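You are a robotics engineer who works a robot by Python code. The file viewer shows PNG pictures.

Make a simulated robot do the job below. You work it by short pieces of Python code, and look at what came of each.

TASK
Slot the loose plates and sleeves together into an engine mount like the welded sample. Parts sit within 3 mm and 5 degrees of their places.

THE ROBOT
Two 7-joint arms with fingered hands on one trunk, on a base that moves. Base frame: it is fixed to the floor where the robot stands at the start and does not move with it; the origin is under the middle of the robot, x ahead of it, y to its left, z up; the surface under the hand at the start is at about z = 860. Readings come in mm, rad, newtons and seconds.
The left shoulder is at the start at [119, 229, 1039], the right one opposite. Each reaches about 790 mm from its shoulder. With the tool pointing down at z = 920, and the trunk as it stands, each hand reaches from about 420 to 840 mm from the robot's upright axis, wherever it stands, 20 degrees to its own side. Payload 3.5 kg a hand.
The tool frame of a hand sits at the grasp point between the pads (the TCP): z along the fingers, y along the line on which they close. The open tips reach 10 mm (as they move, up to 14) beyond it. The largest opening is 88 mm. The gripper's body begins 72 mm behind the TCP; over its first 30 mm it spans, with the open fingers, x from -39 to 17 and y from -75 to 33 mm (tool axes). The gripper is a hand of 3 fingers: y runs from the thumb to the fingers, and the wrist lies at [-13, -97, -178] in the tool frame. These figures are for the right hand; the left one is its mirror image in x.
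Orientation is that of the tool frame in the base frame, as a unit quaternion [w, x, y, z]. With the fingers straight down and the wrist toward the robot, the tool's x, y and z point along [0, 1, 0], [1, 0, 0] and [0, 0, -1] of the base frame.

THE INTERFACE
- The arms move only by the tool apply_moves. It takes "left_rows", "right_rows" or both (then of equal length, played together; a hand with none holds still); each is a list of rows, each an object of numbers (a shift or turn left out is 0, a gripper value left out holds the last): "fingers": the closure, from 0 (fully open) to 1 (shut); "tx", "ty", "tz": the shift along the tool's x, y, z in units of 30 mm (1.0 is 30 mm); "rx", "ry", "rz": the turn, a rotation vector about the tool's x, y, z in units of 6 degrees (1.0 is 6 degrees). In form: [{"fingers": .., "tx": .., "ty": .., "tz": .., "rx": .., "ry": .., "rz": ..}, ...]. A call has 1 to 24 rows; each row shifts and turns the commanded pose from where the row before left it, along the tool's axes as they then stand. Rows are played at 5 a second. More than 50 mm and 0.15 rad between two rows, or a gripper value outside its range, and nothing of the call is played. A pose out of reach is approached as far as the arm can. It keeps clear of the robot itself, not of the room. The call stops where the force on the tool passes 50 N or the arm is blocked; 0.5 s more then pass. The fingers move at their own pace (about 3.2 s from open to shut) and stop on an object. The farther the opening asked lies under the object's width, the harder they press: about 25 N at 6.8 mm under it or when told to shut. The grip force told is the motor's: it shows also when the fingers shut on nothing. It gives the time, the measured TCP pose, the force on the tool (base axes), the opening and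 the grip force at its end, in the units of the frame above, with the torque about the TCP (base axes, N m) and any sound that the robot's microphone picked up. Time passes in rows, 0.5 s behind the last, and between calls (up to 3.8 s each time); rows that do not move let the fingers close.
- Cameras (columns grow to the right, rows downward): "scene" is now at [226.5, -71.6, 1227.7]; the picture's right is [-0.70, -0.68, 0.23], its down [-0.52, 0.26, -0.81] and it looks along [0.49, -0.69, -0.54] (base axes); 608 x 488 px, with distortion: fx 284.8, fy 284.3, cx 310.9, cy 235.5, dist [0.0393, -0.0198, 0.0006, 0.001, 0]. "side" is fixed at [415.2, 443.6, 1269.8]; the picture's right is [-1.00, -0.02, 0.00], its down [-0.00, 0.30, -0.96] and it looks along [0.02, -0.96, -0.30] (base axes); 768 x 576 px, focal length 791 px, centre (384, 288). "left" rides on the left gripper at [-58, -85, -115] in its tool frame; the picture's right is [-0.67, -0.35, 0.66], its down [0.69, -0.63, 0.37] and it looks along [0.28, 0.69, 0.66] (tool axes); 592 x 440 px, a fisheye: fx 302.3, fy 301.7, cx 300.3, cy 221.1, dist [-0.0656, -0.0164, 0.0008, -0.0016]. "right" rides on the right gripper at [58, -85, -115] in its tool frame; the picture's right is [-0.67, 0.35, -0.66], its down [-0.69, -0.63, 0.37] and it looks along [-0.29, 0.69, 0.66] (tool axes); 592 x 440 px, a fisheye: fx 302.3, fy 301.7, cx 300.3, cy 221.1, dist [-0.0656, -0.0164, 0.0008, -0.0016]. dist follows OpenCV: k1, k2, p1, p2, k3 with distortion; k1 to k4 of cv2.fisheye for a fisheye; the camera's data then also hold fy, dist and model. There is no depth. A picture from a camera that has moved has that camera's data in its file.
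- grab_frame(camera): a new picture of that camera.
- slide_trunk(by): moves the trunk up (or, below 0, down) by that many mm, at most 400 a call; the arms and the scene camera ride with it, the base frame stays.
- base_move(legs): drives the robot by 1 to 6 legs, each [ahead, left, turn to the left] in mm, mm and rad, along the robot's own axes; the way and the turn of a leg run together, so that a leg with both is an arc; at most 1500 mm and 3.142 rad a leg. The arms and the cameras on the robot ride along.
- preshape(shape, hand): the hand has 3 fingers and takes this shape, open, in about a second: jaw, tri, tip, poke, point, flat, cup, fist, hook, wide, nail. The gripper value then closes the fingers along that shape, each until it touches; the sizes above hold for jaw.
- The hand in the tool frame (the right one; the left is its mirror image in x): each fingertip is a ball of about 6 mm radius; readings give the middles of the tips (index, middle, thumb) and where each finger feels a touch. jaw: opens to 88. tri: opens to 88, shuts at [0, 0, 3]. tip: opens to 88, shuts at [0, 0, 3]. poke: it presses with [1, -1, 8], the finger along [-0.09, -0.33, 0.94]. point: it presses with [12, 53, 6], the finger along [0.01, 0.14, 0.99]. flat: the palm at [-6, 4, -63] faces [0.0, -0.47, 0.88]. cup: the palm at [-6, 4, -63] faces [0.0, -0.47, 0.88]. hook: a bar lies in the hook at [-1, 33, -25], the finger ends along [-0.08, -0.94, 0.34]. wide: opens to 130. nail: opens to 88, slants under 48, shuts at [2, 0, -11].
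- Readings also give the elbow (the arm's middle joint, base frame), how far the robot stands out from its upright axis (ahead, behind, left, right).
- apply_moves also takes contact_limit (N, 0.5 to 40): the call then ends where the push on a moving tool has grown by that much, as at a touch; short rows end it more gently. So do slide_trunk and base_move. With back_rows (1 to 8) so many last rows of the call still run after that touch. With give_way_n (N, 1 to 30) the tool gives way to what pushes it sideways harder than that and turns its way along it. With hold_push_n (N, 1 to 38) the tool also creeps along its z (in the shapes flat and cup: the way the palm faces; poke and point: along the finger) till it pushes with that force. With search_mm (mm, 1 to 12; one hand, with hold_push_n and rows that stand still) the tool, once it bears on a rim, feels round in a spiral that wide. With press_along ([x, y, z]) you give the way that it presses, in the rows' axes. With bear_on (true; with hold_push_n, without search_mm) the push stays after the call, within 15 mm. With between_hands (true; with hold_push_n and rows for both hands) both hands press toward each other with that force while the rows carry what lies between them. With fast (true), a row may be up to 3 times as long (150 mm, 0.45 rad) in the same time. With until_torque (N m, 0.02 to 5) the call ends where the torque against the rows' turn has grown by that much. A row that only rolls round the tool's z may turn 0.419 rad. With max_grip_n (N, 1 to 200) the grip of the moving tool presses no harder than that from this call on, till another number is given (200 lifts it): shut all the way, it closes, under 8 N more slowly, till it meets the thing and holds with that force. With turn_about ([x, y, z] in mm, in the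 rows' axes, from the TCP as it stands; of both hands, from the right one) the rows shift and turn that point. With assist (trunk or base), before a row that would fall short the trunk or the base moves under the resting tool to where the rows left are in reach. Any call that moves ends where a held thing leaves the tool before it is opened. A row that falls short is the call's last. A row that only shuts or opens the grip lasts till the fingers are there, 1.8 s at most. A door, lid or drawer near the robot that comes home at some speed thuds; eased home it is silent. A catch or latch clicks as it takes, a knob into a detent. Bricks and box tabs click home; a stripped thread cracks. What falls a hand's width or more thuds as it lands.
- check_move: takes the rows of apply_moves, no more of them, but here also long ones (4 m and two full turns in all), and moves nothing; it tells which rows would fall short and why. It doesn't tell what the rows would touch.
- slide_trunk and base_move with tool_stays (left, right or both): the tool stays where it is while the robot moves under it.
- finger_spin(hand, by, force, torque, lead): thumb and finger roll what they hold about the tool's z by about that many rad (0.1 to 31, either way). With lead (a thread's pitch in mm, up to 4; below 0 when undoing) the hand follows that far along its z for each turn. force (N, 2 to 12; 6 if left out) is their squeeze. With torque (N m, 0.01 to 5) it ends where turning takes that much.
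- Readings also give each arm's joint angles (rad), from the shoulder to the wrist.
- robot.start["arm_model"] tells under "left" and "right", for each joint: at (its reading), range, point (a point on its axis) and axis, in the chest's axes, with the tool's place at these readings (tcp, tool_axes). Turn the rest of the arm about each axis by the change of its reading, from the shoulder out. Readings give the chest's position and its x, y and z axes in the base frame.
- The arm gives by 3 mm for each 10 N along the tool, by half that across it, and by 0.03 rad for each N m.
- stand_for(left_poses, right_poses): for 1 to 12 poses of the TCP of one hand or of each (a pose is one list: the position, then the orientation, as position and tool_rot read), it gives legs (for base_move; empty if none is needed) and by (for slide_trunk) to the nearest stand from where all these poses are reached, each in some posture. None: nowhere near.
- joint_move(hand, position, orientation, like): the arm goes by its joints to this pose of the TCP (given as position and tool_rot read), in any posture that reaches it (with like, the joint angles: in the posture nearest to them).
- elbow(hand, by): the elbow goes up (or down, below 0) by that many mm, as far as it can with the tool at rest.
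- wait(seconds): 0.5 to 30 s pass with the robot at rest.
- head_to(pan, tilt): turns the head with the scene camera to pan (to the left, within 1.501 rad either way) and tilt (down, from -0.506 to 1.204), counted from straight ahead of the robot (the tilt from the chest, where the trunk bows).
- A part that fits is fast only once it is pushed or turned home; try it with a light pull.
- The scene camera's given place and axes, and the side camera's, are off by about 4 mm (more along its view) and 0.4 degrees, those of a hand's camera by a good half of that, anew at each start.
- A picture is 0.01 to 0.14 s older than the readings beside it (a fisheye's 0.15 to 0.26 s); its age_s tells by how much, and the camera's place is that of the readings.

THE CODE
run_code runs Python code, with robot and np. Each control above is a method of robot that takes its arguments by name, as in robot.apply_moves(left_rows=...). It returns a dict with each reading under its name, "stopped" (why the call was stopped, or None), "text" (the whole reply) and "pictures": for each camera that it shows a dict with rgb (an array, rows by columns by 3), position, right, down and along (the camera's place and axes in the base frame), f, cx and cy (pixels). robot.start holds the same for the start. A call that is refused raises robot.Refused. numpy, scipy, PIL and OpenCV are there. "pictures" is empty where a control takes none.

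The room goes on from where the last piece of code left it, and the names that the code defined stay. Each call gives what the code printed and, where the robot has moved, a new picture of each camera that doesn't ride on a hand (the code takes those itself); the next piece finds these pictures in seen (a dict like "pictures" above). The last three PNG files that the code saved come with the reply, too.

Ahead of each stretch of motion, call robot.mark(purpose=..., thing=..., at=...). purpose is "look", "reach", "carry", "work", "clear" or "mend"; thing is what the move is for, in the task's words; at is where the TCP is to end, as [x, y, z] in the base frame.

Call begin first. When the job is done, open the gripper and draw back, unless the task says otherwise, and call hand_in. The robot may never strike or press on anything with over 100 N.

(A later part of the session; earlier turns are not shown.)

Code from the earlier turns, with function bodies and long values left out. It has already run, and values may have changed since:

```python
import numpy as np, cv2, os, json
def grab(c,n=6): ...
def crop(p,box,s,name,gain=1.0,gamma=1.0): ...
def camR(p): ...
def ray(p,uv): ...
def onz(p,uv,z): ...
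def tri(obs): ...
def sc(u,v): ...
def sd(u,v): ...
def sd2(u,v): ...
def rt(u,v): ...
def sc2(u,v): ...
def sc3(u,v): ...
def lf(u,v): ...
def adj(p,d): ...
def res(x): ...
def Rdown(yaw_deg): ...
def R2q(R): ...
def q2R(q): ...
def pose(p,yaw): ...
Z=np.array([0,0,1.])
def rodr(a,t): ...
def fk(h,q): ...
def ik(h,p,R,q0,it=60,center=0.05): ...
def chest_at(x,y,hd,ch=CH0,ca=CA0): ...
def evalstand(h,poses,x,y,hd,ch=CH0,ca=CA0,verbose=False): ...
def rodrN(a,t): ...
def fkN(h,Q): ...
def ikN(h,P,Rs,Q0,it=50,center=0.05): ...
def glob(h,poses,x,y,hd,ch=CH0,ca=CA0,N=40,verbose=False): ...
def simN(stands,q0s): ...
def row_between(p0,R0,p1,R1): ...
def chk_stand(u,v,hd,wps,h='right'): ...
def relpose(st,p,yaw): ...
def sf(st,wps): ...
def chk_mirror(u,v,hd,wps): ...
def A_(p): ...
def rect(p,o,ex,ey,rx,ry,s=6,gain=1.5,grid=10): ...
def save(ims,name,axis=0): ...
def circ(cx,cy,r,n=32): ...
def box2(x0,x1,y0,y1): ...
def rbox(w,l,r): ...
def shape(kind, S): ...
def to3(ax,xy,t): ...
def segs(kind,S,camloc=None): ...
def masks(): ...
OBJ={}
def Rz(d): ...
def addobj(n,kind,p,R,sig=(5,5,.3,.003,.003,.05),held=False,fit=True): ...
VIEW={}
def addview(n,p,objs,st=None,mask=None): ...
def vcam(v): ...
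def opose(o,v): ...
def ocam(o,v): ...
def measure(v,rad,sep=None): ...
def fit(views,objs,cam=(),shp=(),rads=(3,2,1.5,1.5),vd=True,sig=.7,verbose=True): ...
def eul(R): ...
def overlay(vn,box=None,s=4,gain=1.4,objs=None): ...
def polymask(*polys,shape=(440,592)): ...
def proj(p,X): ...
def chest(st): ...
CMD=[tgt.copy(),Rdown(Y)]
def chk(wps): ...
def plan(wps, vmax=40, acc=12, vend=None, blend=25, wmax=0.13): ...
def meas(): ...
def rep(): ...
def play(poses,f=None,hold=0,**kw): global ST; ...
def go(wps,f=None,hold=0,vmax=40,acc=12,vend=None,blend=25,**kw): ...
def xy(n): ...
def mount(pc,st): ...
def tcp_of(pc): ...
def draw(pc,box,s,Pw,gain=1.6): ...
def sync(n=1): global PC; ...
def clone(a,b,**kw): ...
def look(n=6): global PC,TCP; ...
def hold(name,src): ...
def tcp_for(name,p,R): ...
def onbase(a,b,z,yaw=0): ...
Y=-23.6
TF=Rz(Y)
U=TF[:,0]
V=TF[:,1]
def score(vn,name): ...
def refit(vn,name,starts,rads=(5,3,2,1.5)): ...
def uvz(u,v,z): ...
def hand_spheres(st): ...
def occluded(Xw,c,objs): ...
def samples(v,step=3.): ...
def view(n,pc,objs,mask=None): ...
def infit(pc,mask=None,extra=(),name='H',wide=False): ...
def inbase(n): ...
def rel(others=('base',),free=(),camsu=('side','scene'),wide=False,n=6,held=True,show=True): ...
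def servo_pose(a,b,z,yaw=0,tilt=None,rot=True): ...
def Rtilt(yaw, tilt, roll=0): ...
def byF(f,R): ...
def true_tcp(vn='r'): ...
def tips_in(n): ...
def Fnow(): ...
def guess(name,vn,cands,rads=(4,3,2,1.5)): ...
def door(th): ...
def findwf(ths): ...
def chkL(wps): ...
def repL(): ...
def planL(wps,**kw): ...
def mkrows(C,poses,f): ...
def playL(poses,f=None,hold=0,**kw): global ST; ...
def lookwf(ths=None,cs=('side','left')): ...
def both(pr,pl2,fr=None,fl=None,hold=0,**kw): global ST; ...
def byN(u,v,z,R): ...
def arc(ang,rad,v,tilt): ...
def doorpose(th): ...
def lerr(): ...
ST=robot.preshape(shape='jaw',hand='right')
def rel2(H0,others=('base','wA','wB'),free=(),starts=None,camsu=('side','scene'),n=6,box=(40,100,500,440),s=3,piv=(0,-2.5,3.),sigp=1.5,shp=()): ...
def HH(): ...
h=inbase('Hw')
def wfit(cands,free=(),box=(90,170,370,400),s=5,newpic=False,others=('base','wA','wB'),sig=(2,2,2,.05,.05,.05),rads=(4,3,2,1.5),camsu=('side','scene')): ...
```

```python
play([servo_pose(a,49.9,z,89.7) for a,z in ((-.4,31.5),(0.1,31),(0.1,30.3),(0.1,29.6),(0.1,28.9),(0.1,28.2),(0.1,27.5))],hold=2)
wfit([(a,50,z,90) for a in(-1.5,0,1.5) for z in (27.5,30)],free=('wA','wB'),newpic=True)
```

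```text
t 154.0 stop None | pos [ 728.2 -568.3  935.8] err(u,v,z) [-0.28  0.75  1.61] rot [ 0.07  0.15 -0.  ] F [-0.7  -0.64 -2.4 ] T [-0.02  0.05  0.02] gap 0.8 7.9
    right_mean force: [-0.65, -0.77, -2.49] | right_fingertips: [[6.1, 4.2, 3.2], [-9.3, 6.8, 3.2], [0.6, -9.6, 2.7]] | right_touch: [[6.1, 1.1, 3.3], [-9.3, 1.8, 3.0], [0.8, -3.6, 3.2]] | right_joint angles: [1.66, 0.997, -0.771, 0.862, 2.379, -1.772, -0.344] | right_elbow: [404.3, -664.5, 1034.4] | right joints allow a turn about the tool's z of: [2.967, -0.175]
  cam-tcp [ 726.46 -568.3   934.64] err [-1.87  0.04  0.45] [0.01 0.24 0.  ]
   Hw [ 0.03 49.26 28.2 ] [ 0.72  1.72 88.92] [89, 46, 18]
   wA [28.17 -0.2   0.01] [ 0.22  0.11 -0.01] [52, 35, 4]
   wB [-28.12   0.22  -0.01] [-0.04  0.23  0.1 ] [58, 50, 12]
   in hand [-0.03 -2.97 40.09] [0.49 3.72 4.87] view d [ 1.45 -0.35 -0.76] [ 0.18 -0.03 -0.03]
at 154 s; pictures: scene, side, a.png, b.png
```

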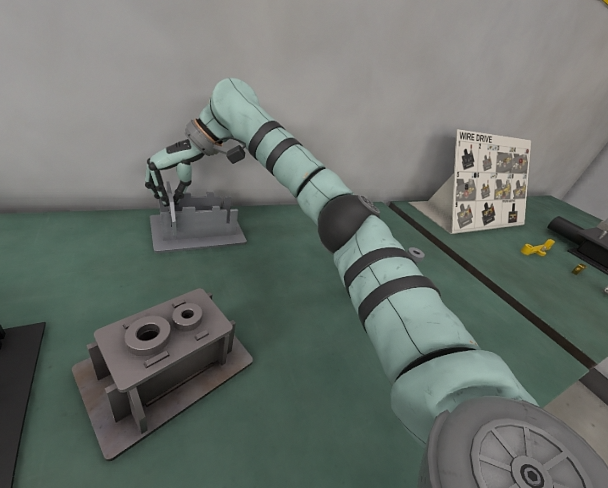

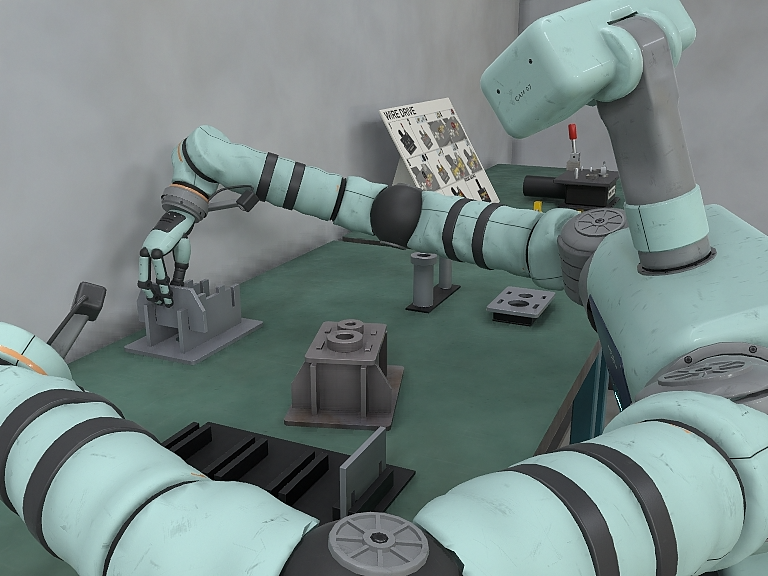

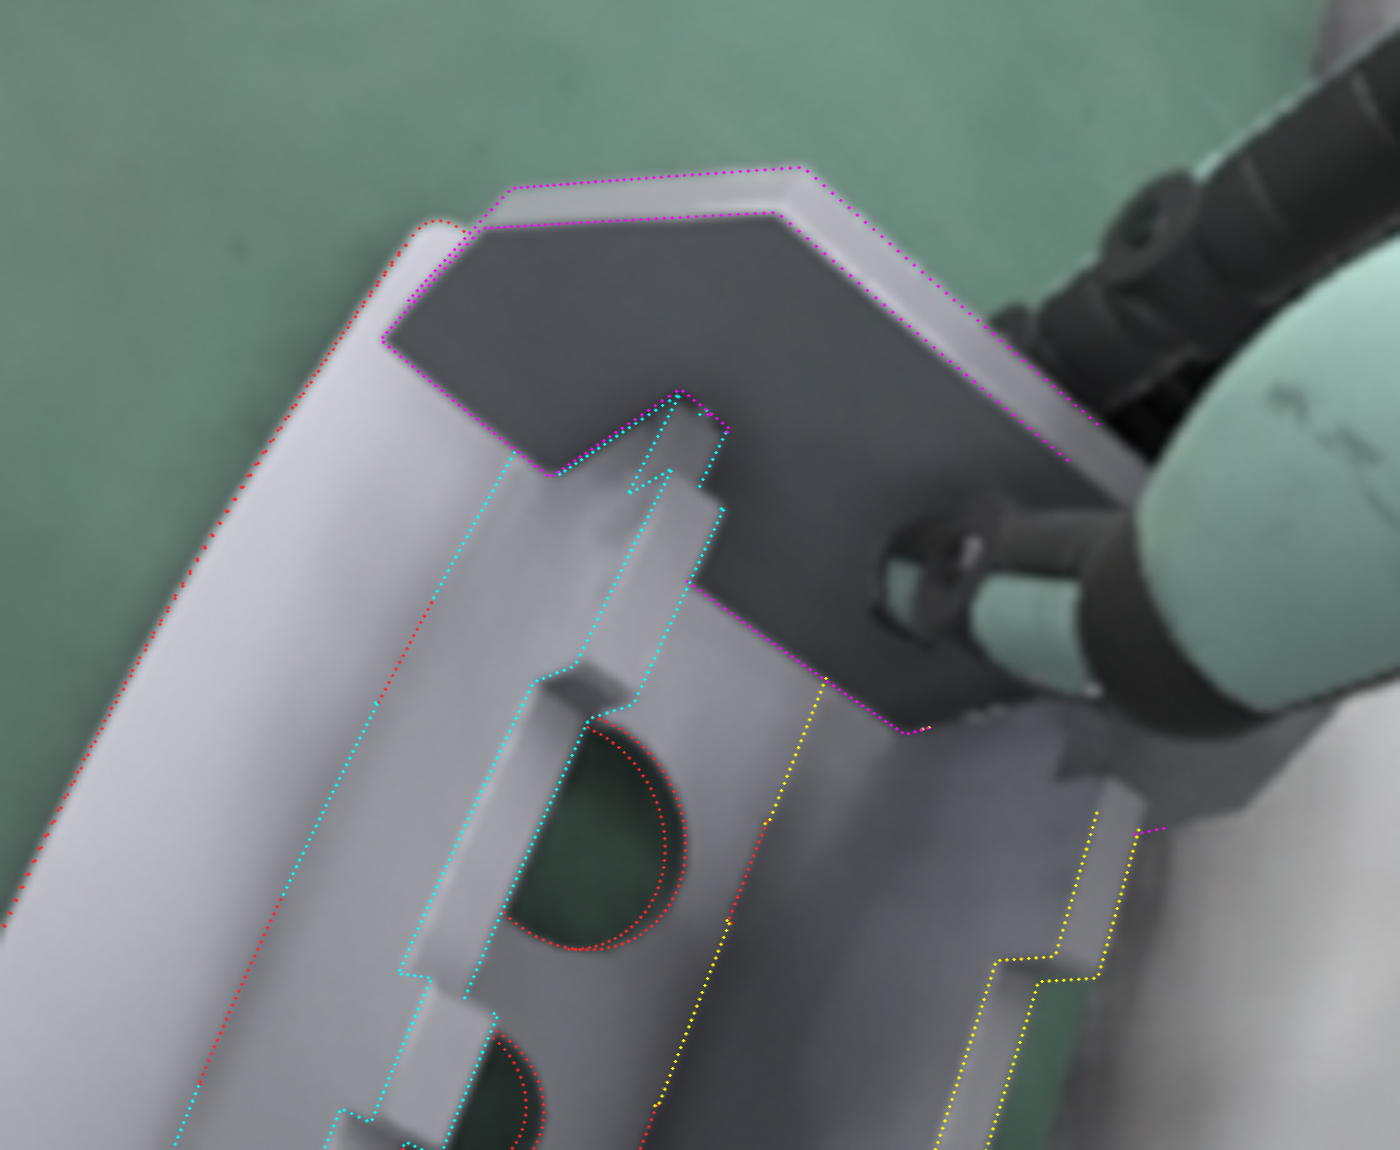

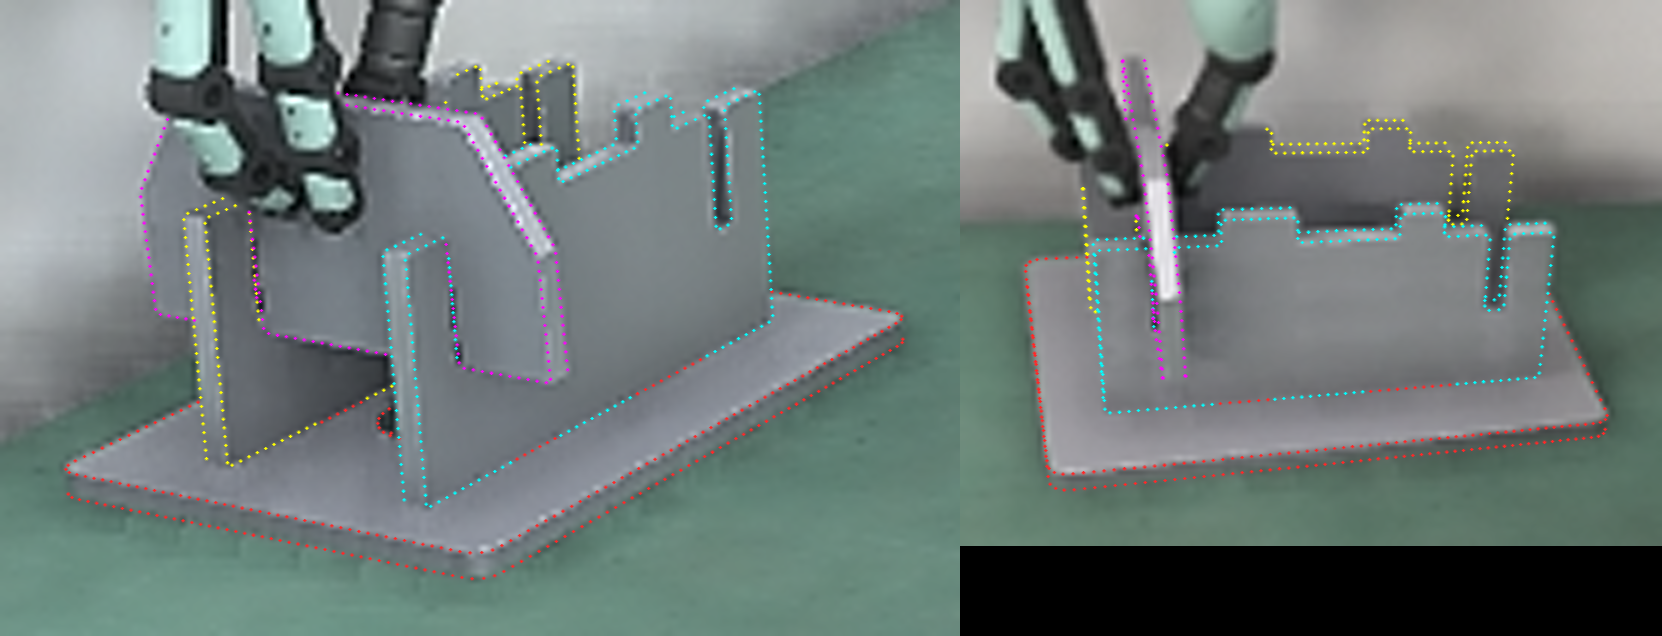

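```python
c,Rc=CMD[0].copy(),CMD[1].copy()
ps=[(c-V*0.7*min(1,d/4)-Z*d,Rc) for d in (1.5,4,7,10.5,14,17.5,21,24,26,27.3,28.3,29.1,29.7)]
robot.mark(purpose='work',thing='gusset cross plate',at=[float(x) for x in ps[-1][0]])
play(ps,hold=2,contact_limit=7)
wfit([(0,50,z,90) for z in (0,2,5)],free=('wA','wB'),newpic=True)
```

```text
t 157.3 stop None | pos [ 726.2 -568.9  908.2] err(u,v,z) [-1.87  0.1   3.71] rot [0.09 0.03 0.22] F [-0.19 -0.3   3.7 ] T [0.   0.   0.05] gap 0.9 8.0
    right_mean force: [-0.56, -0.33, 2.95] | right_fingertips: [[5.2, 3.7, 4.0], [-9.0, 5.9, 2.8], [-0.1, -9.3, 2.0]] | right_touch: [[6.4, 0.9, 3.9], [-10.1, 1.9, 2.9], [0.7, -4.6, 2.8]] | right_joint angles: [1.592, 0.995, -0.757, 0.899, 2.344, -1.71, -0.382] | right_elbow: [405.2, -669.2, 1014.2] | right joints allow a turn about the tool's z of: [2.967, -0.349]
  cam-tcp [ 725.29 -569.43  906.97] err [-2.49 -0.75  2.48] [0.04 0.08 0.09]
   Hw [-0.08 49.16  0.35] [-0.05  0.87 89.15] [66, 39, 15]
   wA [28.14 -0.23 -0.01] [0.38 0.01 0.01] [35, 23, 1]
   wB [-27.99   0.05  -0.  ] [-0.17  0.15  0.06] [106, 54, 12]
   in hand [-0.3  -1.57 40.32] [-0.11  2.92  5.02] view d [ 1.26 -1.08  0.69] [ 0.2   0.07 -0.08]
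at 157 s; pictures: scene, side, a.png, b.png
```

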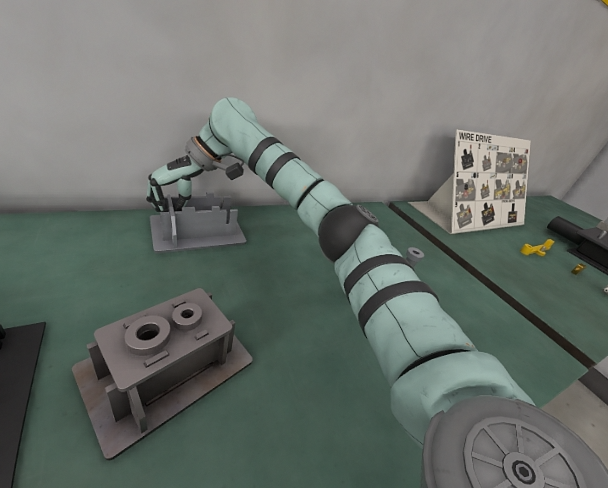

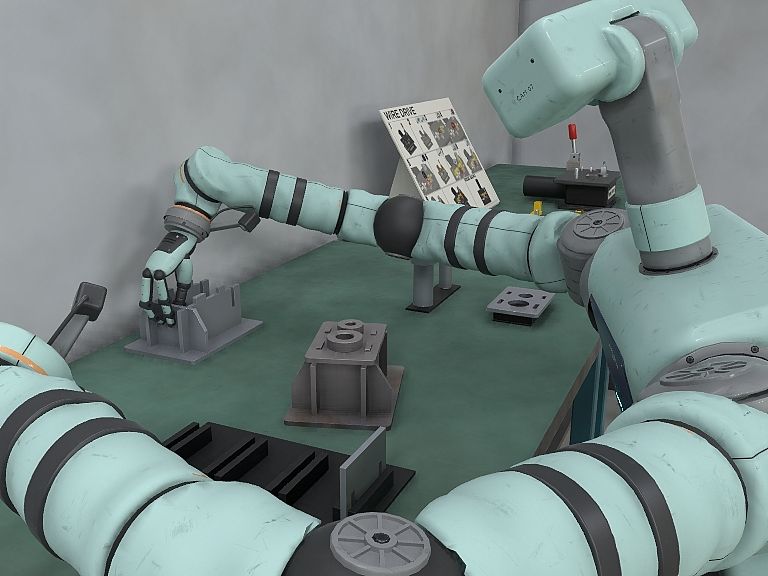

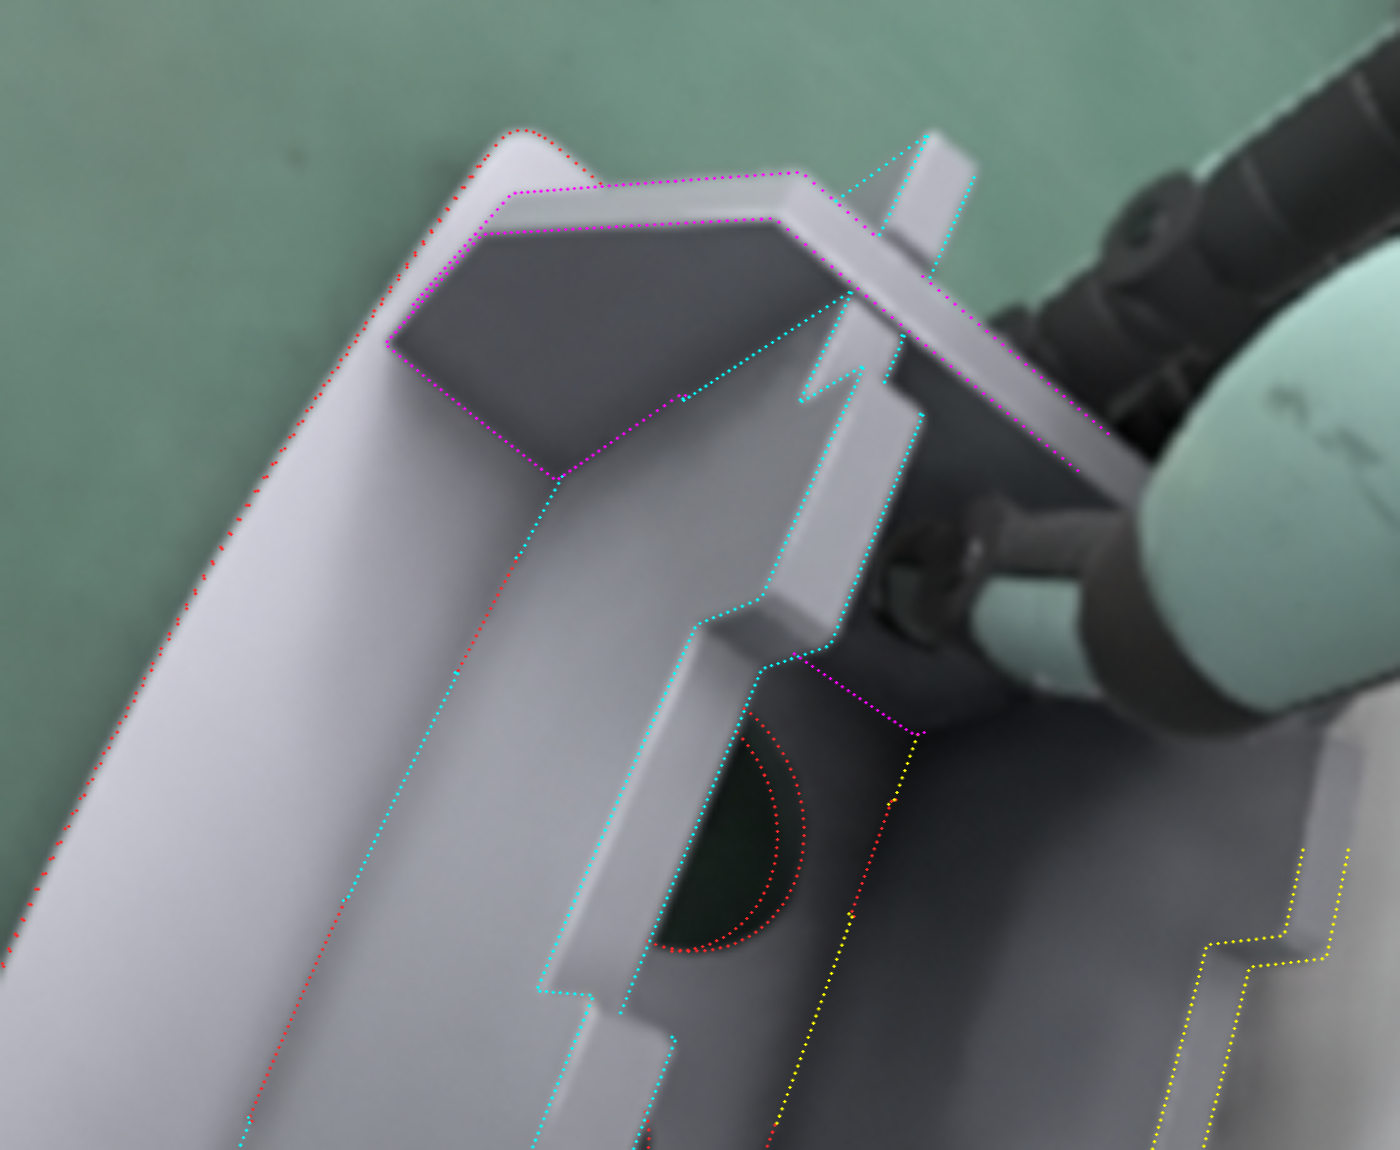

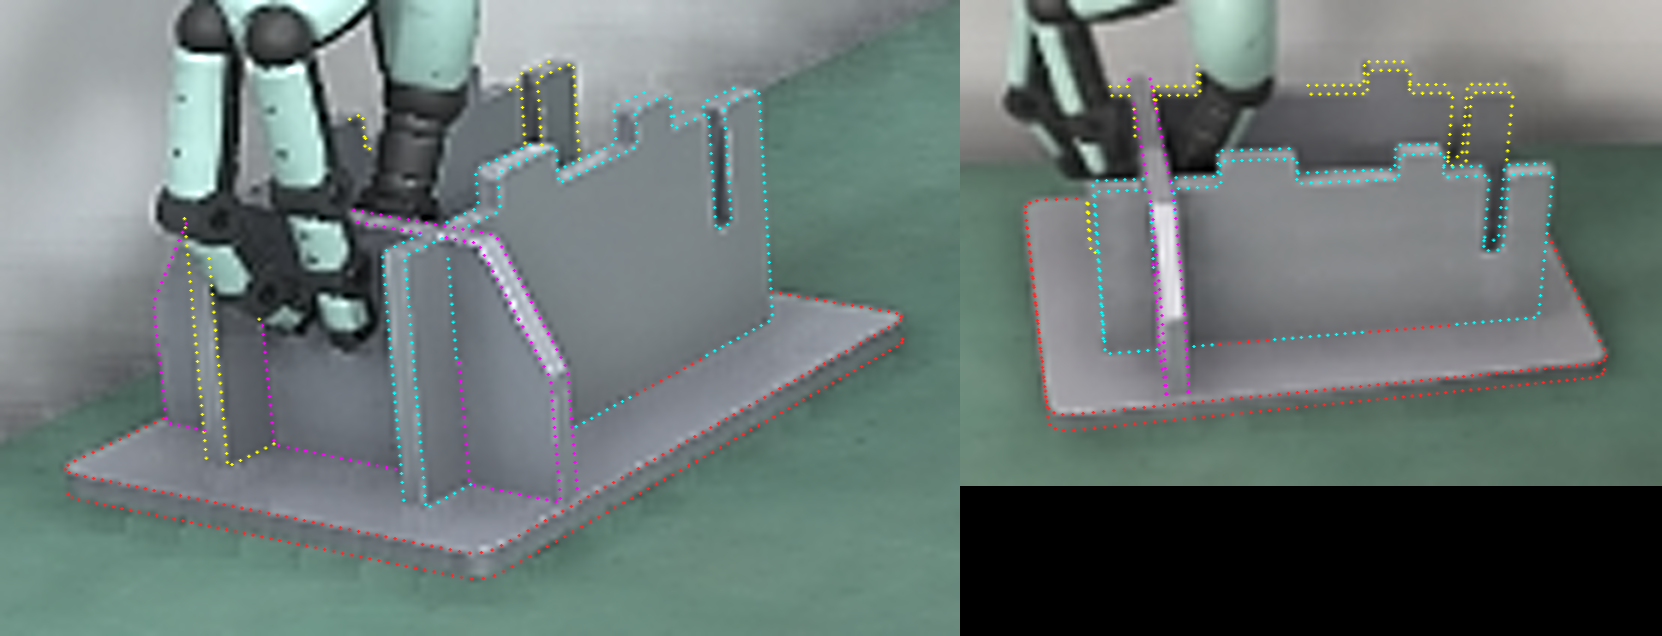

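```python
o=OBJ['Hw']; addobj('cG','gus',o['p'].copy(),o['R'].copy(),(.3,.5,.3,.01,.01,.01))
p0,R0=CMD[0].copy(),CMD[1].copy()
g=OBJ['plain']; print(g['p'],eul(g['R']),g['p']@TF)
hov=np.r_[g['p'][:2],945]+U*1.0+V*1.0
wps=[(p0+Z*58,R0),(p0+Z*72-U*50+V*45,Y+70),(hov+Z*22+U*50-V*15,Y+3),(hov,Y)]
print(chk(wps)); print(chk(wps+[(hov-Z*41,Y)]))
```

```text
[ 447.34 -188.99  863.89] [  0.04  -0.29 -23.6 ] [485.59   5.91 863.89]
every row is in reach
every row is in reach
at 157 s; pictures: scene, side
```

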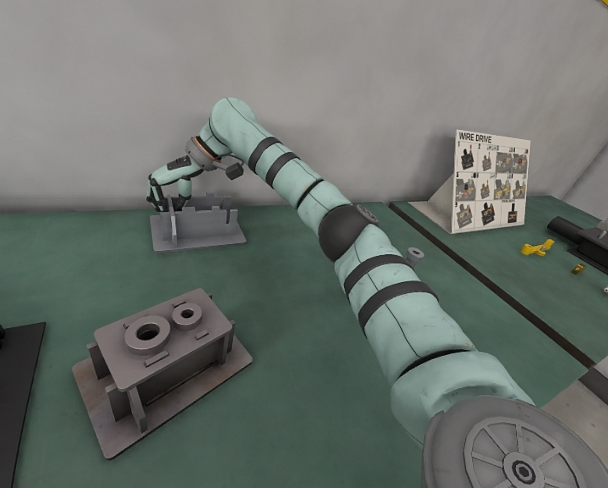

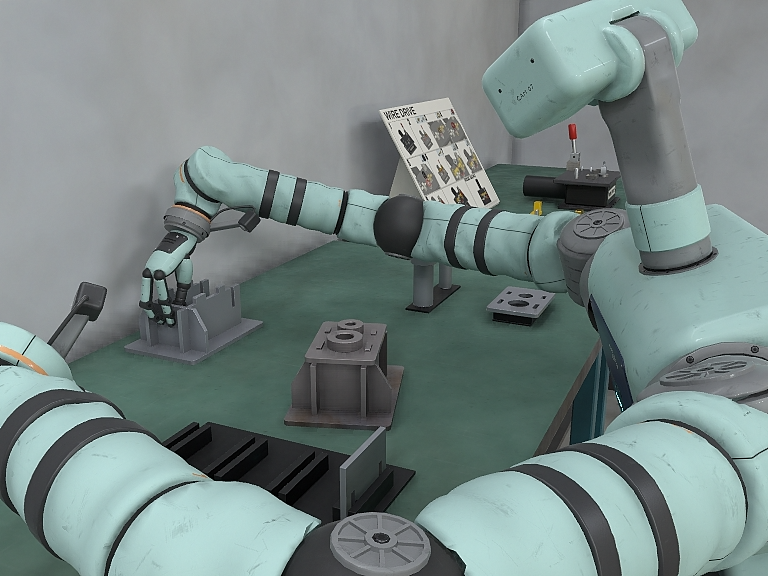

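```python
robot.mark(purpose='clear',thing='gusset cross plate',at=[float(x) for x in p0+Z*58])
play([(p0+Z*1.5,R0)],f=0.72,hold=2)
P=plan(wps,38,8,5,20)
k=next(i for i,(p,R) in enumerate(P) if p[2]>p0[2]+52)
robot.mark(purpose='reach',thing='plain cross plate',at=[float(x) for x in np.r_[hov[:2],904]])
play(P,f={k+2:0.58},hold=2)
p=look(); view('r',p,['plain','r3']); 
for n in ('plain',):
    OBJ[n]['p0']=OBJ[n]['p'].copy(); OBJ[n]['R0']=OBJ[n]['R'].copy()
view('side',grab('side',6),['plain','r3']); VIEW['side']['sig']=np.r_[.5,.5,.5,.002,.002,.002]*.3
fit(['r','side'],['plain'],rads=(5,3,2,1.5),verbose=False); print(OBJ['plain']['p'],eul(OBJ['plain']['R']),VIEW['r']['d'])
save(overlay('r',(0,40,592,440),2),'a.png')
```

```text
t 158.4 stop None | pos [ 725.4 -569.   905. ] err(u,v,z) [-2.57 -0.32 -0.99] rot [-0.03  0.02 -0.01] F [-0.79  0.31 -0.1 ] T [0.01 0.01 0.03] gap 20.6 0.0
    right_mean force: [0.3, 0.62, 0.61] | right_fingertips: [[6.6, 17.4, 3.6], [-10.0, 16.9, 3.5], [-0.6, -17.7, 3.4]] | right_joint angles: [1.588, 1.0, -0.757, 0.909, 2.342, -1.709, -0.377] | right_elbow: [402.3, -669.5, 1014.1] | right joints allow a turn about the tool's z of: [2.967, -0.349]
t 163.5 stop None | pos [ 446.4 -186.9  945.3] err(u,v,z) [-2.7   0.54  0.3 ] rot [-0.1   0.06  0.03] F [ 0.23 -0.77 -0.2 ] T [-0.02 -0.04  0.  ] gap 35.8 0.1
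    right_mean force: [-0.03, 0.16, -0.05] | right_fingertips: [[5.0, 24.0, 2.6], [-9.0, 25.4, 2.4], [0.5, -25.3, 3.2]] | right_joint angles: [2.646, 0.415, -1.583, 1.927, 2.316, -1.859, 2.906] | right_elbow: [379.8, -425.9, 1236.1] | right joints allow a turn about the tool's z of: [0.175, -2.967]
  cam-tcp [ 444.84 -187.68  945.61] err [-3.82 -0.8   0.61] [-0.08  0.18  0.08]
[ 447.34 -189.9   863.72] [ -0.12  -0.53 -23.68] [-0.1  -0.14  0.1  -0.    0.   -0.  ]
at 164 s; pictures: scene, side, a.png
```

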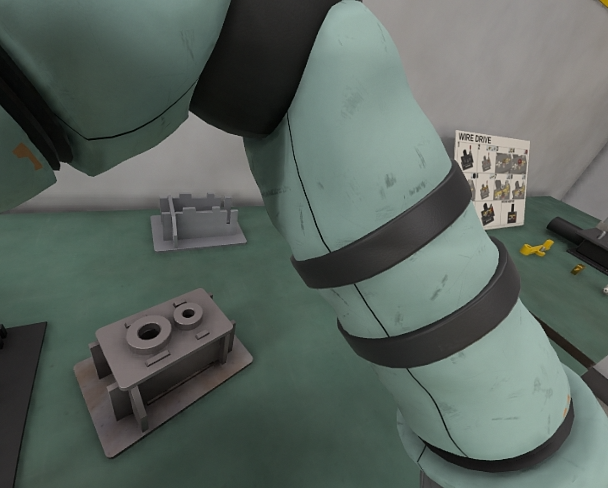

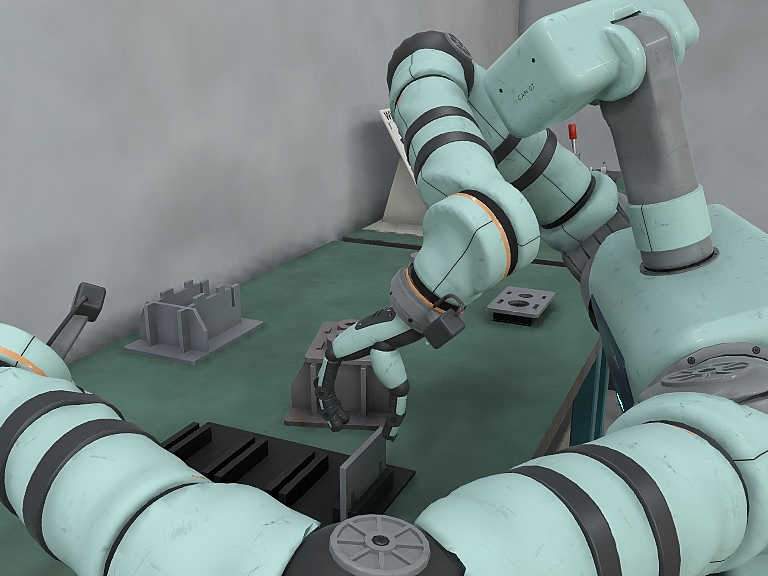

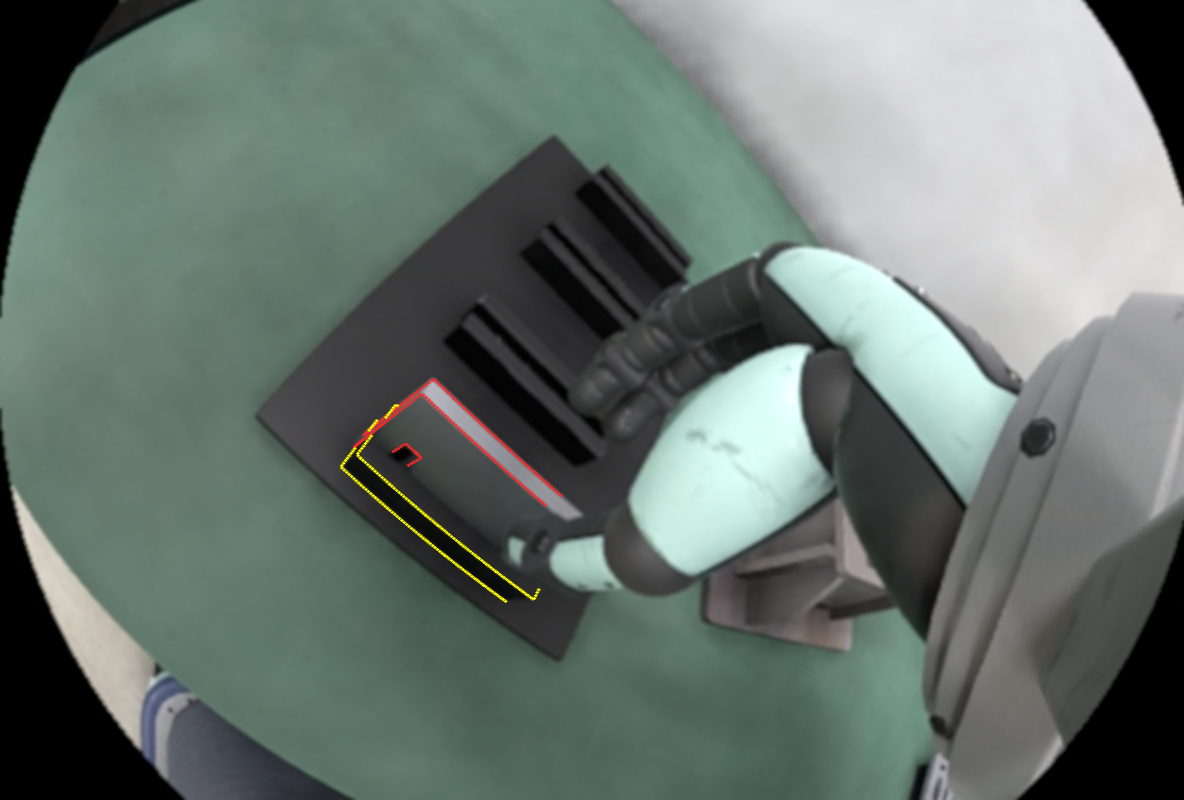

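```python
CMD[0]=CMD[0]+U*(-3.2)+V*(-0.3)+Z*0.4
g=OBJ['plain']
pg=np.r_[g['p'][:2],905]+U*1.0+V*0.8
go([(pg,Y)],vmax=10,acc=4,vend=3)
play([],f=1.0,hold=8,max_grip_n=8)
p=look(); view('r',p,['plain','r3']); view('side',grab('side',6),['plain','r3']); VIEW['side']['sig']=np.r_[.5,.5,.5,.002,.002,.002]*.3
fit(['r','side'],['plain'],rads=(5,3,2,1.5),verbose=False); print(OBJ['plain']['p'],eul(OBJ['plain']['R']))
hold('H','plain'); print(OBJ['H']['p']); HP=HH()
if len(ST.get('right_touch',[]))==3:
    pt,Rt=tcp_for('H',*onbase(0,-50,0,90))
    robot.mark(purpose='carry',thing='plain cross plate',at=[float(x) for x in pt])
    go([(CMD[0]+Z*32,Y)],vmax=8,acc=2.5,vend=4,hold=2)
    p=look(); infit(p,extra=['r3'],wide=True)
save(overlay('r',(40,100,500,440),3),'a.png')
```

```text
t 165.2 stop None | pos [ 450.2 -189.8  904.2] err(u,v,z) [ 1.58  0.44 -0.8 ] rot [-0.1   0.06  0.03] F [-0.24  0.55 -0.5 ] T [-0.01 -0.02  0.  ] gap 35.8 0.1
    right_fingertips: [[5.0, 24.0, 2.6], [-9.0, 25.4, 2.4], [0.5, -25.3, 3.2]] | right_joint angles: [2.573, 0.374, -1.625, 1.965, 2.21, -1.82, 2.967] | right_elbow: [394.4, -420.9, 1213.7] | right joints allow a turn about the tool's z of: [0.175, -3.142]
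t 168.8 stop None | pos [ 450.2 -189.8  904.3] err(u,v,z) [ 1.58  0.44 -0.7 ] rot [ 0.06  0.1  -0.07] F [-0.09 -0.04  0.1 ] T [-0.01 -0.01 -0.03] gap 3.3 7.5
    right_mean force: [-0.14, -0.19, 0.16] | right_fingertips: [[6.1, 3.0, 2.8], [-9.0, 5.2, 2.3], [0.2, -11.1, 2.1]] | right_touch: [[6.2, 0.5, 2.0], [-8.2, 0.6, 1.1], [-0.3, -6.3, 2.0]] | right_joint angles: [2.574, 0.372, -1.625, 1.963, 2.211, -1.82, 2.969] | right_elbow: [394.4, -420.9, 1213.7] | right joints allow a turn about the tool's z of: [0.175, -3.142]
  cam-tcp [ 449.53 -190.19  904.76] err [ 1.12 -0.18 -0.24] [0.06 0.18 0.  ]
[ 446.72 -188.56  864.94] [ -0.77   0.87 -23.87]
[ 0.32 -3.1  39.83]
t 170.5 stop None | pos [ 451.3 -190.7  936.5] err(u,v,z) [ 2.95  0.05 -0.5 ] rot [0.03 0.25 0.09] F [-0.06  0.63 -1.3 ] T [-0.06 -0.01 -0.02] gap 3.6 8.1
    right_mean force: [0.11, 0.13, -1.87] | right_fingertips: [[6.1, 3.0, 2.8], [-9.0, 5.2, 2.3], [0.2, -11.1, 2.1]] | right_touch: [[6.3, -1.4, 2.4], [-10.4, -0.6, 1.6], [1.0, -5.6, 1.8]] | right_joint angles: [2.628, 0.414, -1.599, 1.936, 2.286, -1.845, 2.908] | right_elbow: [384.4, -427.2, 1229.4] | right joints allow a turn about the tool's z of: [0.175, -3.142]
  cam-tcp [ 450.41 -190.61  936.47] err [ 2.1  -0.22 -0.53] [0.02 0.21 0.04]
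  in hand [ 2.41 -5.92 38.21] [1.09 1.6  4.04] score 88
at 171 s; pictures: scene, side, a.png
```

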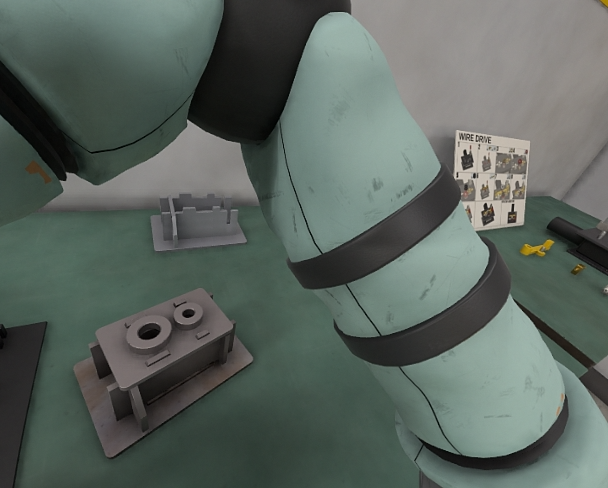

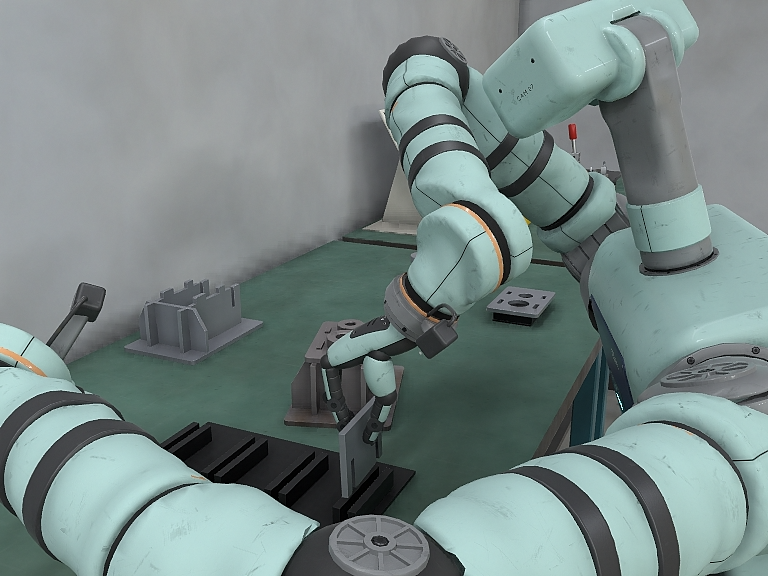

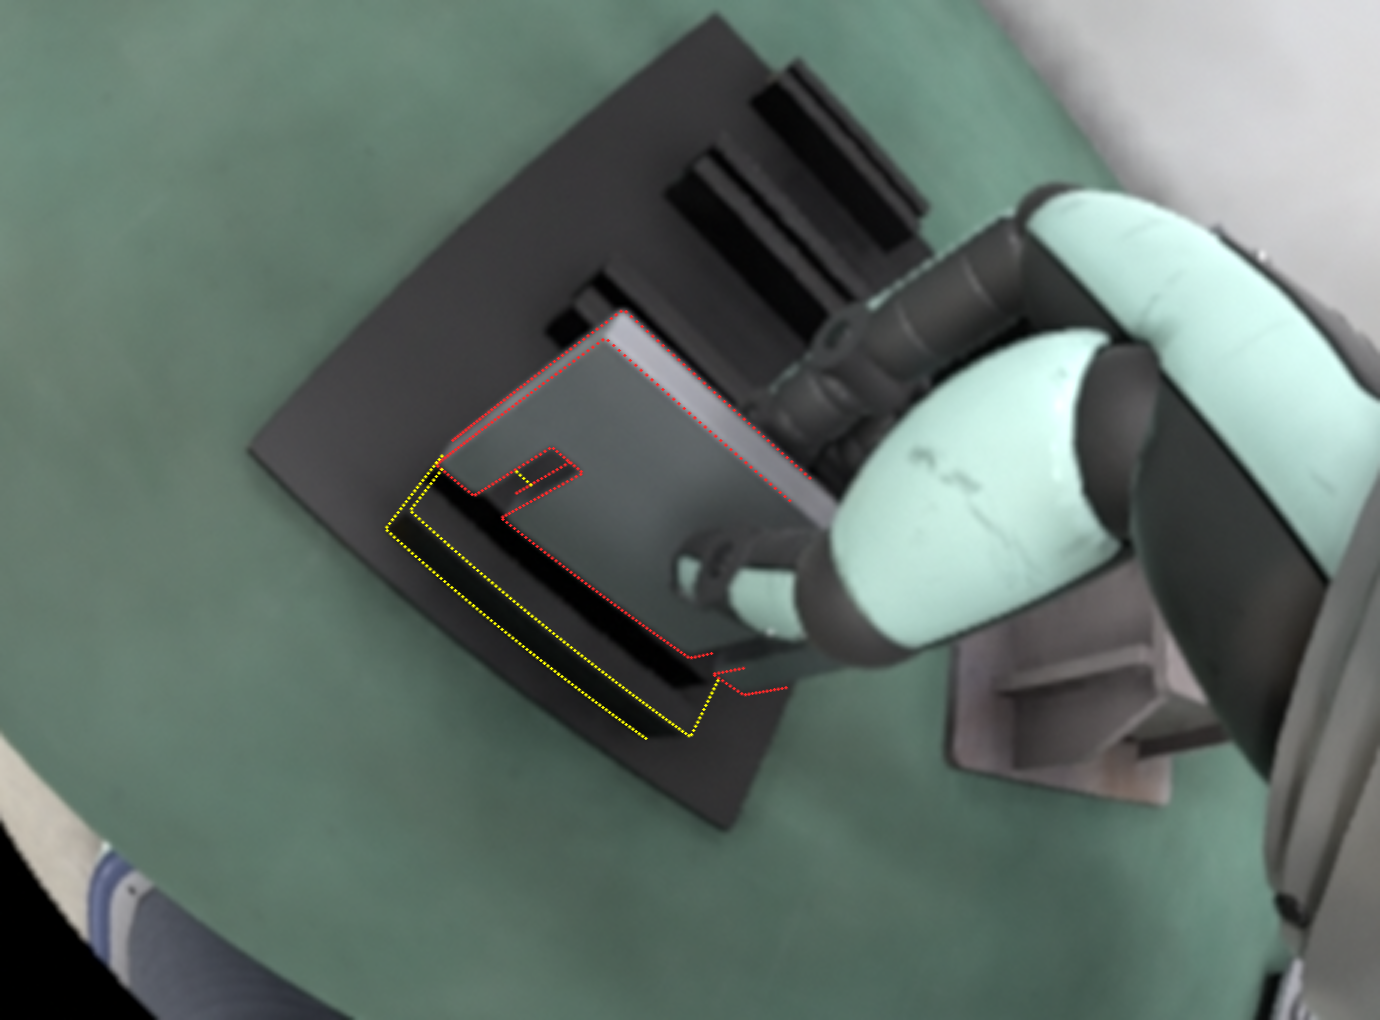

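```python
CMD[0]=CMD[0]+U*1.8
H0=(np.array([0.5,-3.7,40.3]),Rdown(0).T@Rz(4)); OBJ['H']['p'],OBJ['H']['R']=H0[0].copy(),H0[1].copy()
pt,Rt=tcp_for('H',*onbase(0,-50,77,90)); print(pt,eul(Rt@Rdown(0).T))
c=CMD[0].copy()
wps=[(c+Z*28+U*35-V*3,Y+2),(uvz(695,-75,995),Y+38),(pt+Z*12-U*22+V*26,Y+81),(pt,Rt)]
r=chk(wps+[(pt-Z*78,Rt)]); print(r)
if r.startswith('every'):
    go(wps,vmax=26,acc=4,vend=3,hold=2,blend=70)
    OTH=('base','wA','wB','cG')
    rel2(H0,others=OTH,starts=[(a,b,c) for a in (-2,2) for b in (-3,0,3) for c in (-3,2)],box=(40,140,440,440),s=4)
```

```text
[ 687.89 -657.48  983.57] [ 0.    0.   62.41]
every row is in reach
t 177.9 stop None | pos [ 687.8 -657.4  983.5] err(u,v,z) [-0.11  0.03 -0.07] rot [-0.04  0.23  0.04] F [ 0.08 -0.18 -1.6 ] T [0. 0. 0.] gap 3.0 7.7
    right_mean force: [0.11, 0.01, -2.27] | right_fingertips: [[4.2, 2.9, 2.9], [-9.0, 5.2, 2.3], [0.2, -11.1, 2.1]] | right_touch: [[4.5, -0.8, 2.4], [-10.0, 0.4, 2.7], [0.1, -6.3, 1.8]] | right_joint angles: [1.758, 1.114, -0.789, 0.691, 2.573, -2.084, -0.372] | right_elbow: [386.7, -684.2, 1067.0] | right joints allow a turn about the tool's z of: [3.142, -0.175]
  cam-tcp [ 687.16 -656.97  983.8 ] err [-0.87  0.17  0.23] [-0.1   0.33  0.27]
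   Hw [  0.49 -51.16  77.01] [-0.44  3.6  89.16] [69, 38, 18]
   in hand [-1.14 -4.87 40.53] [-0.77  3.49  2.86] view d [ 0.7  -0.23 -0.31] [ 0.3  -0.22 -0.13]
at 178 s; pictures: scene, side, a.png, b.png
```

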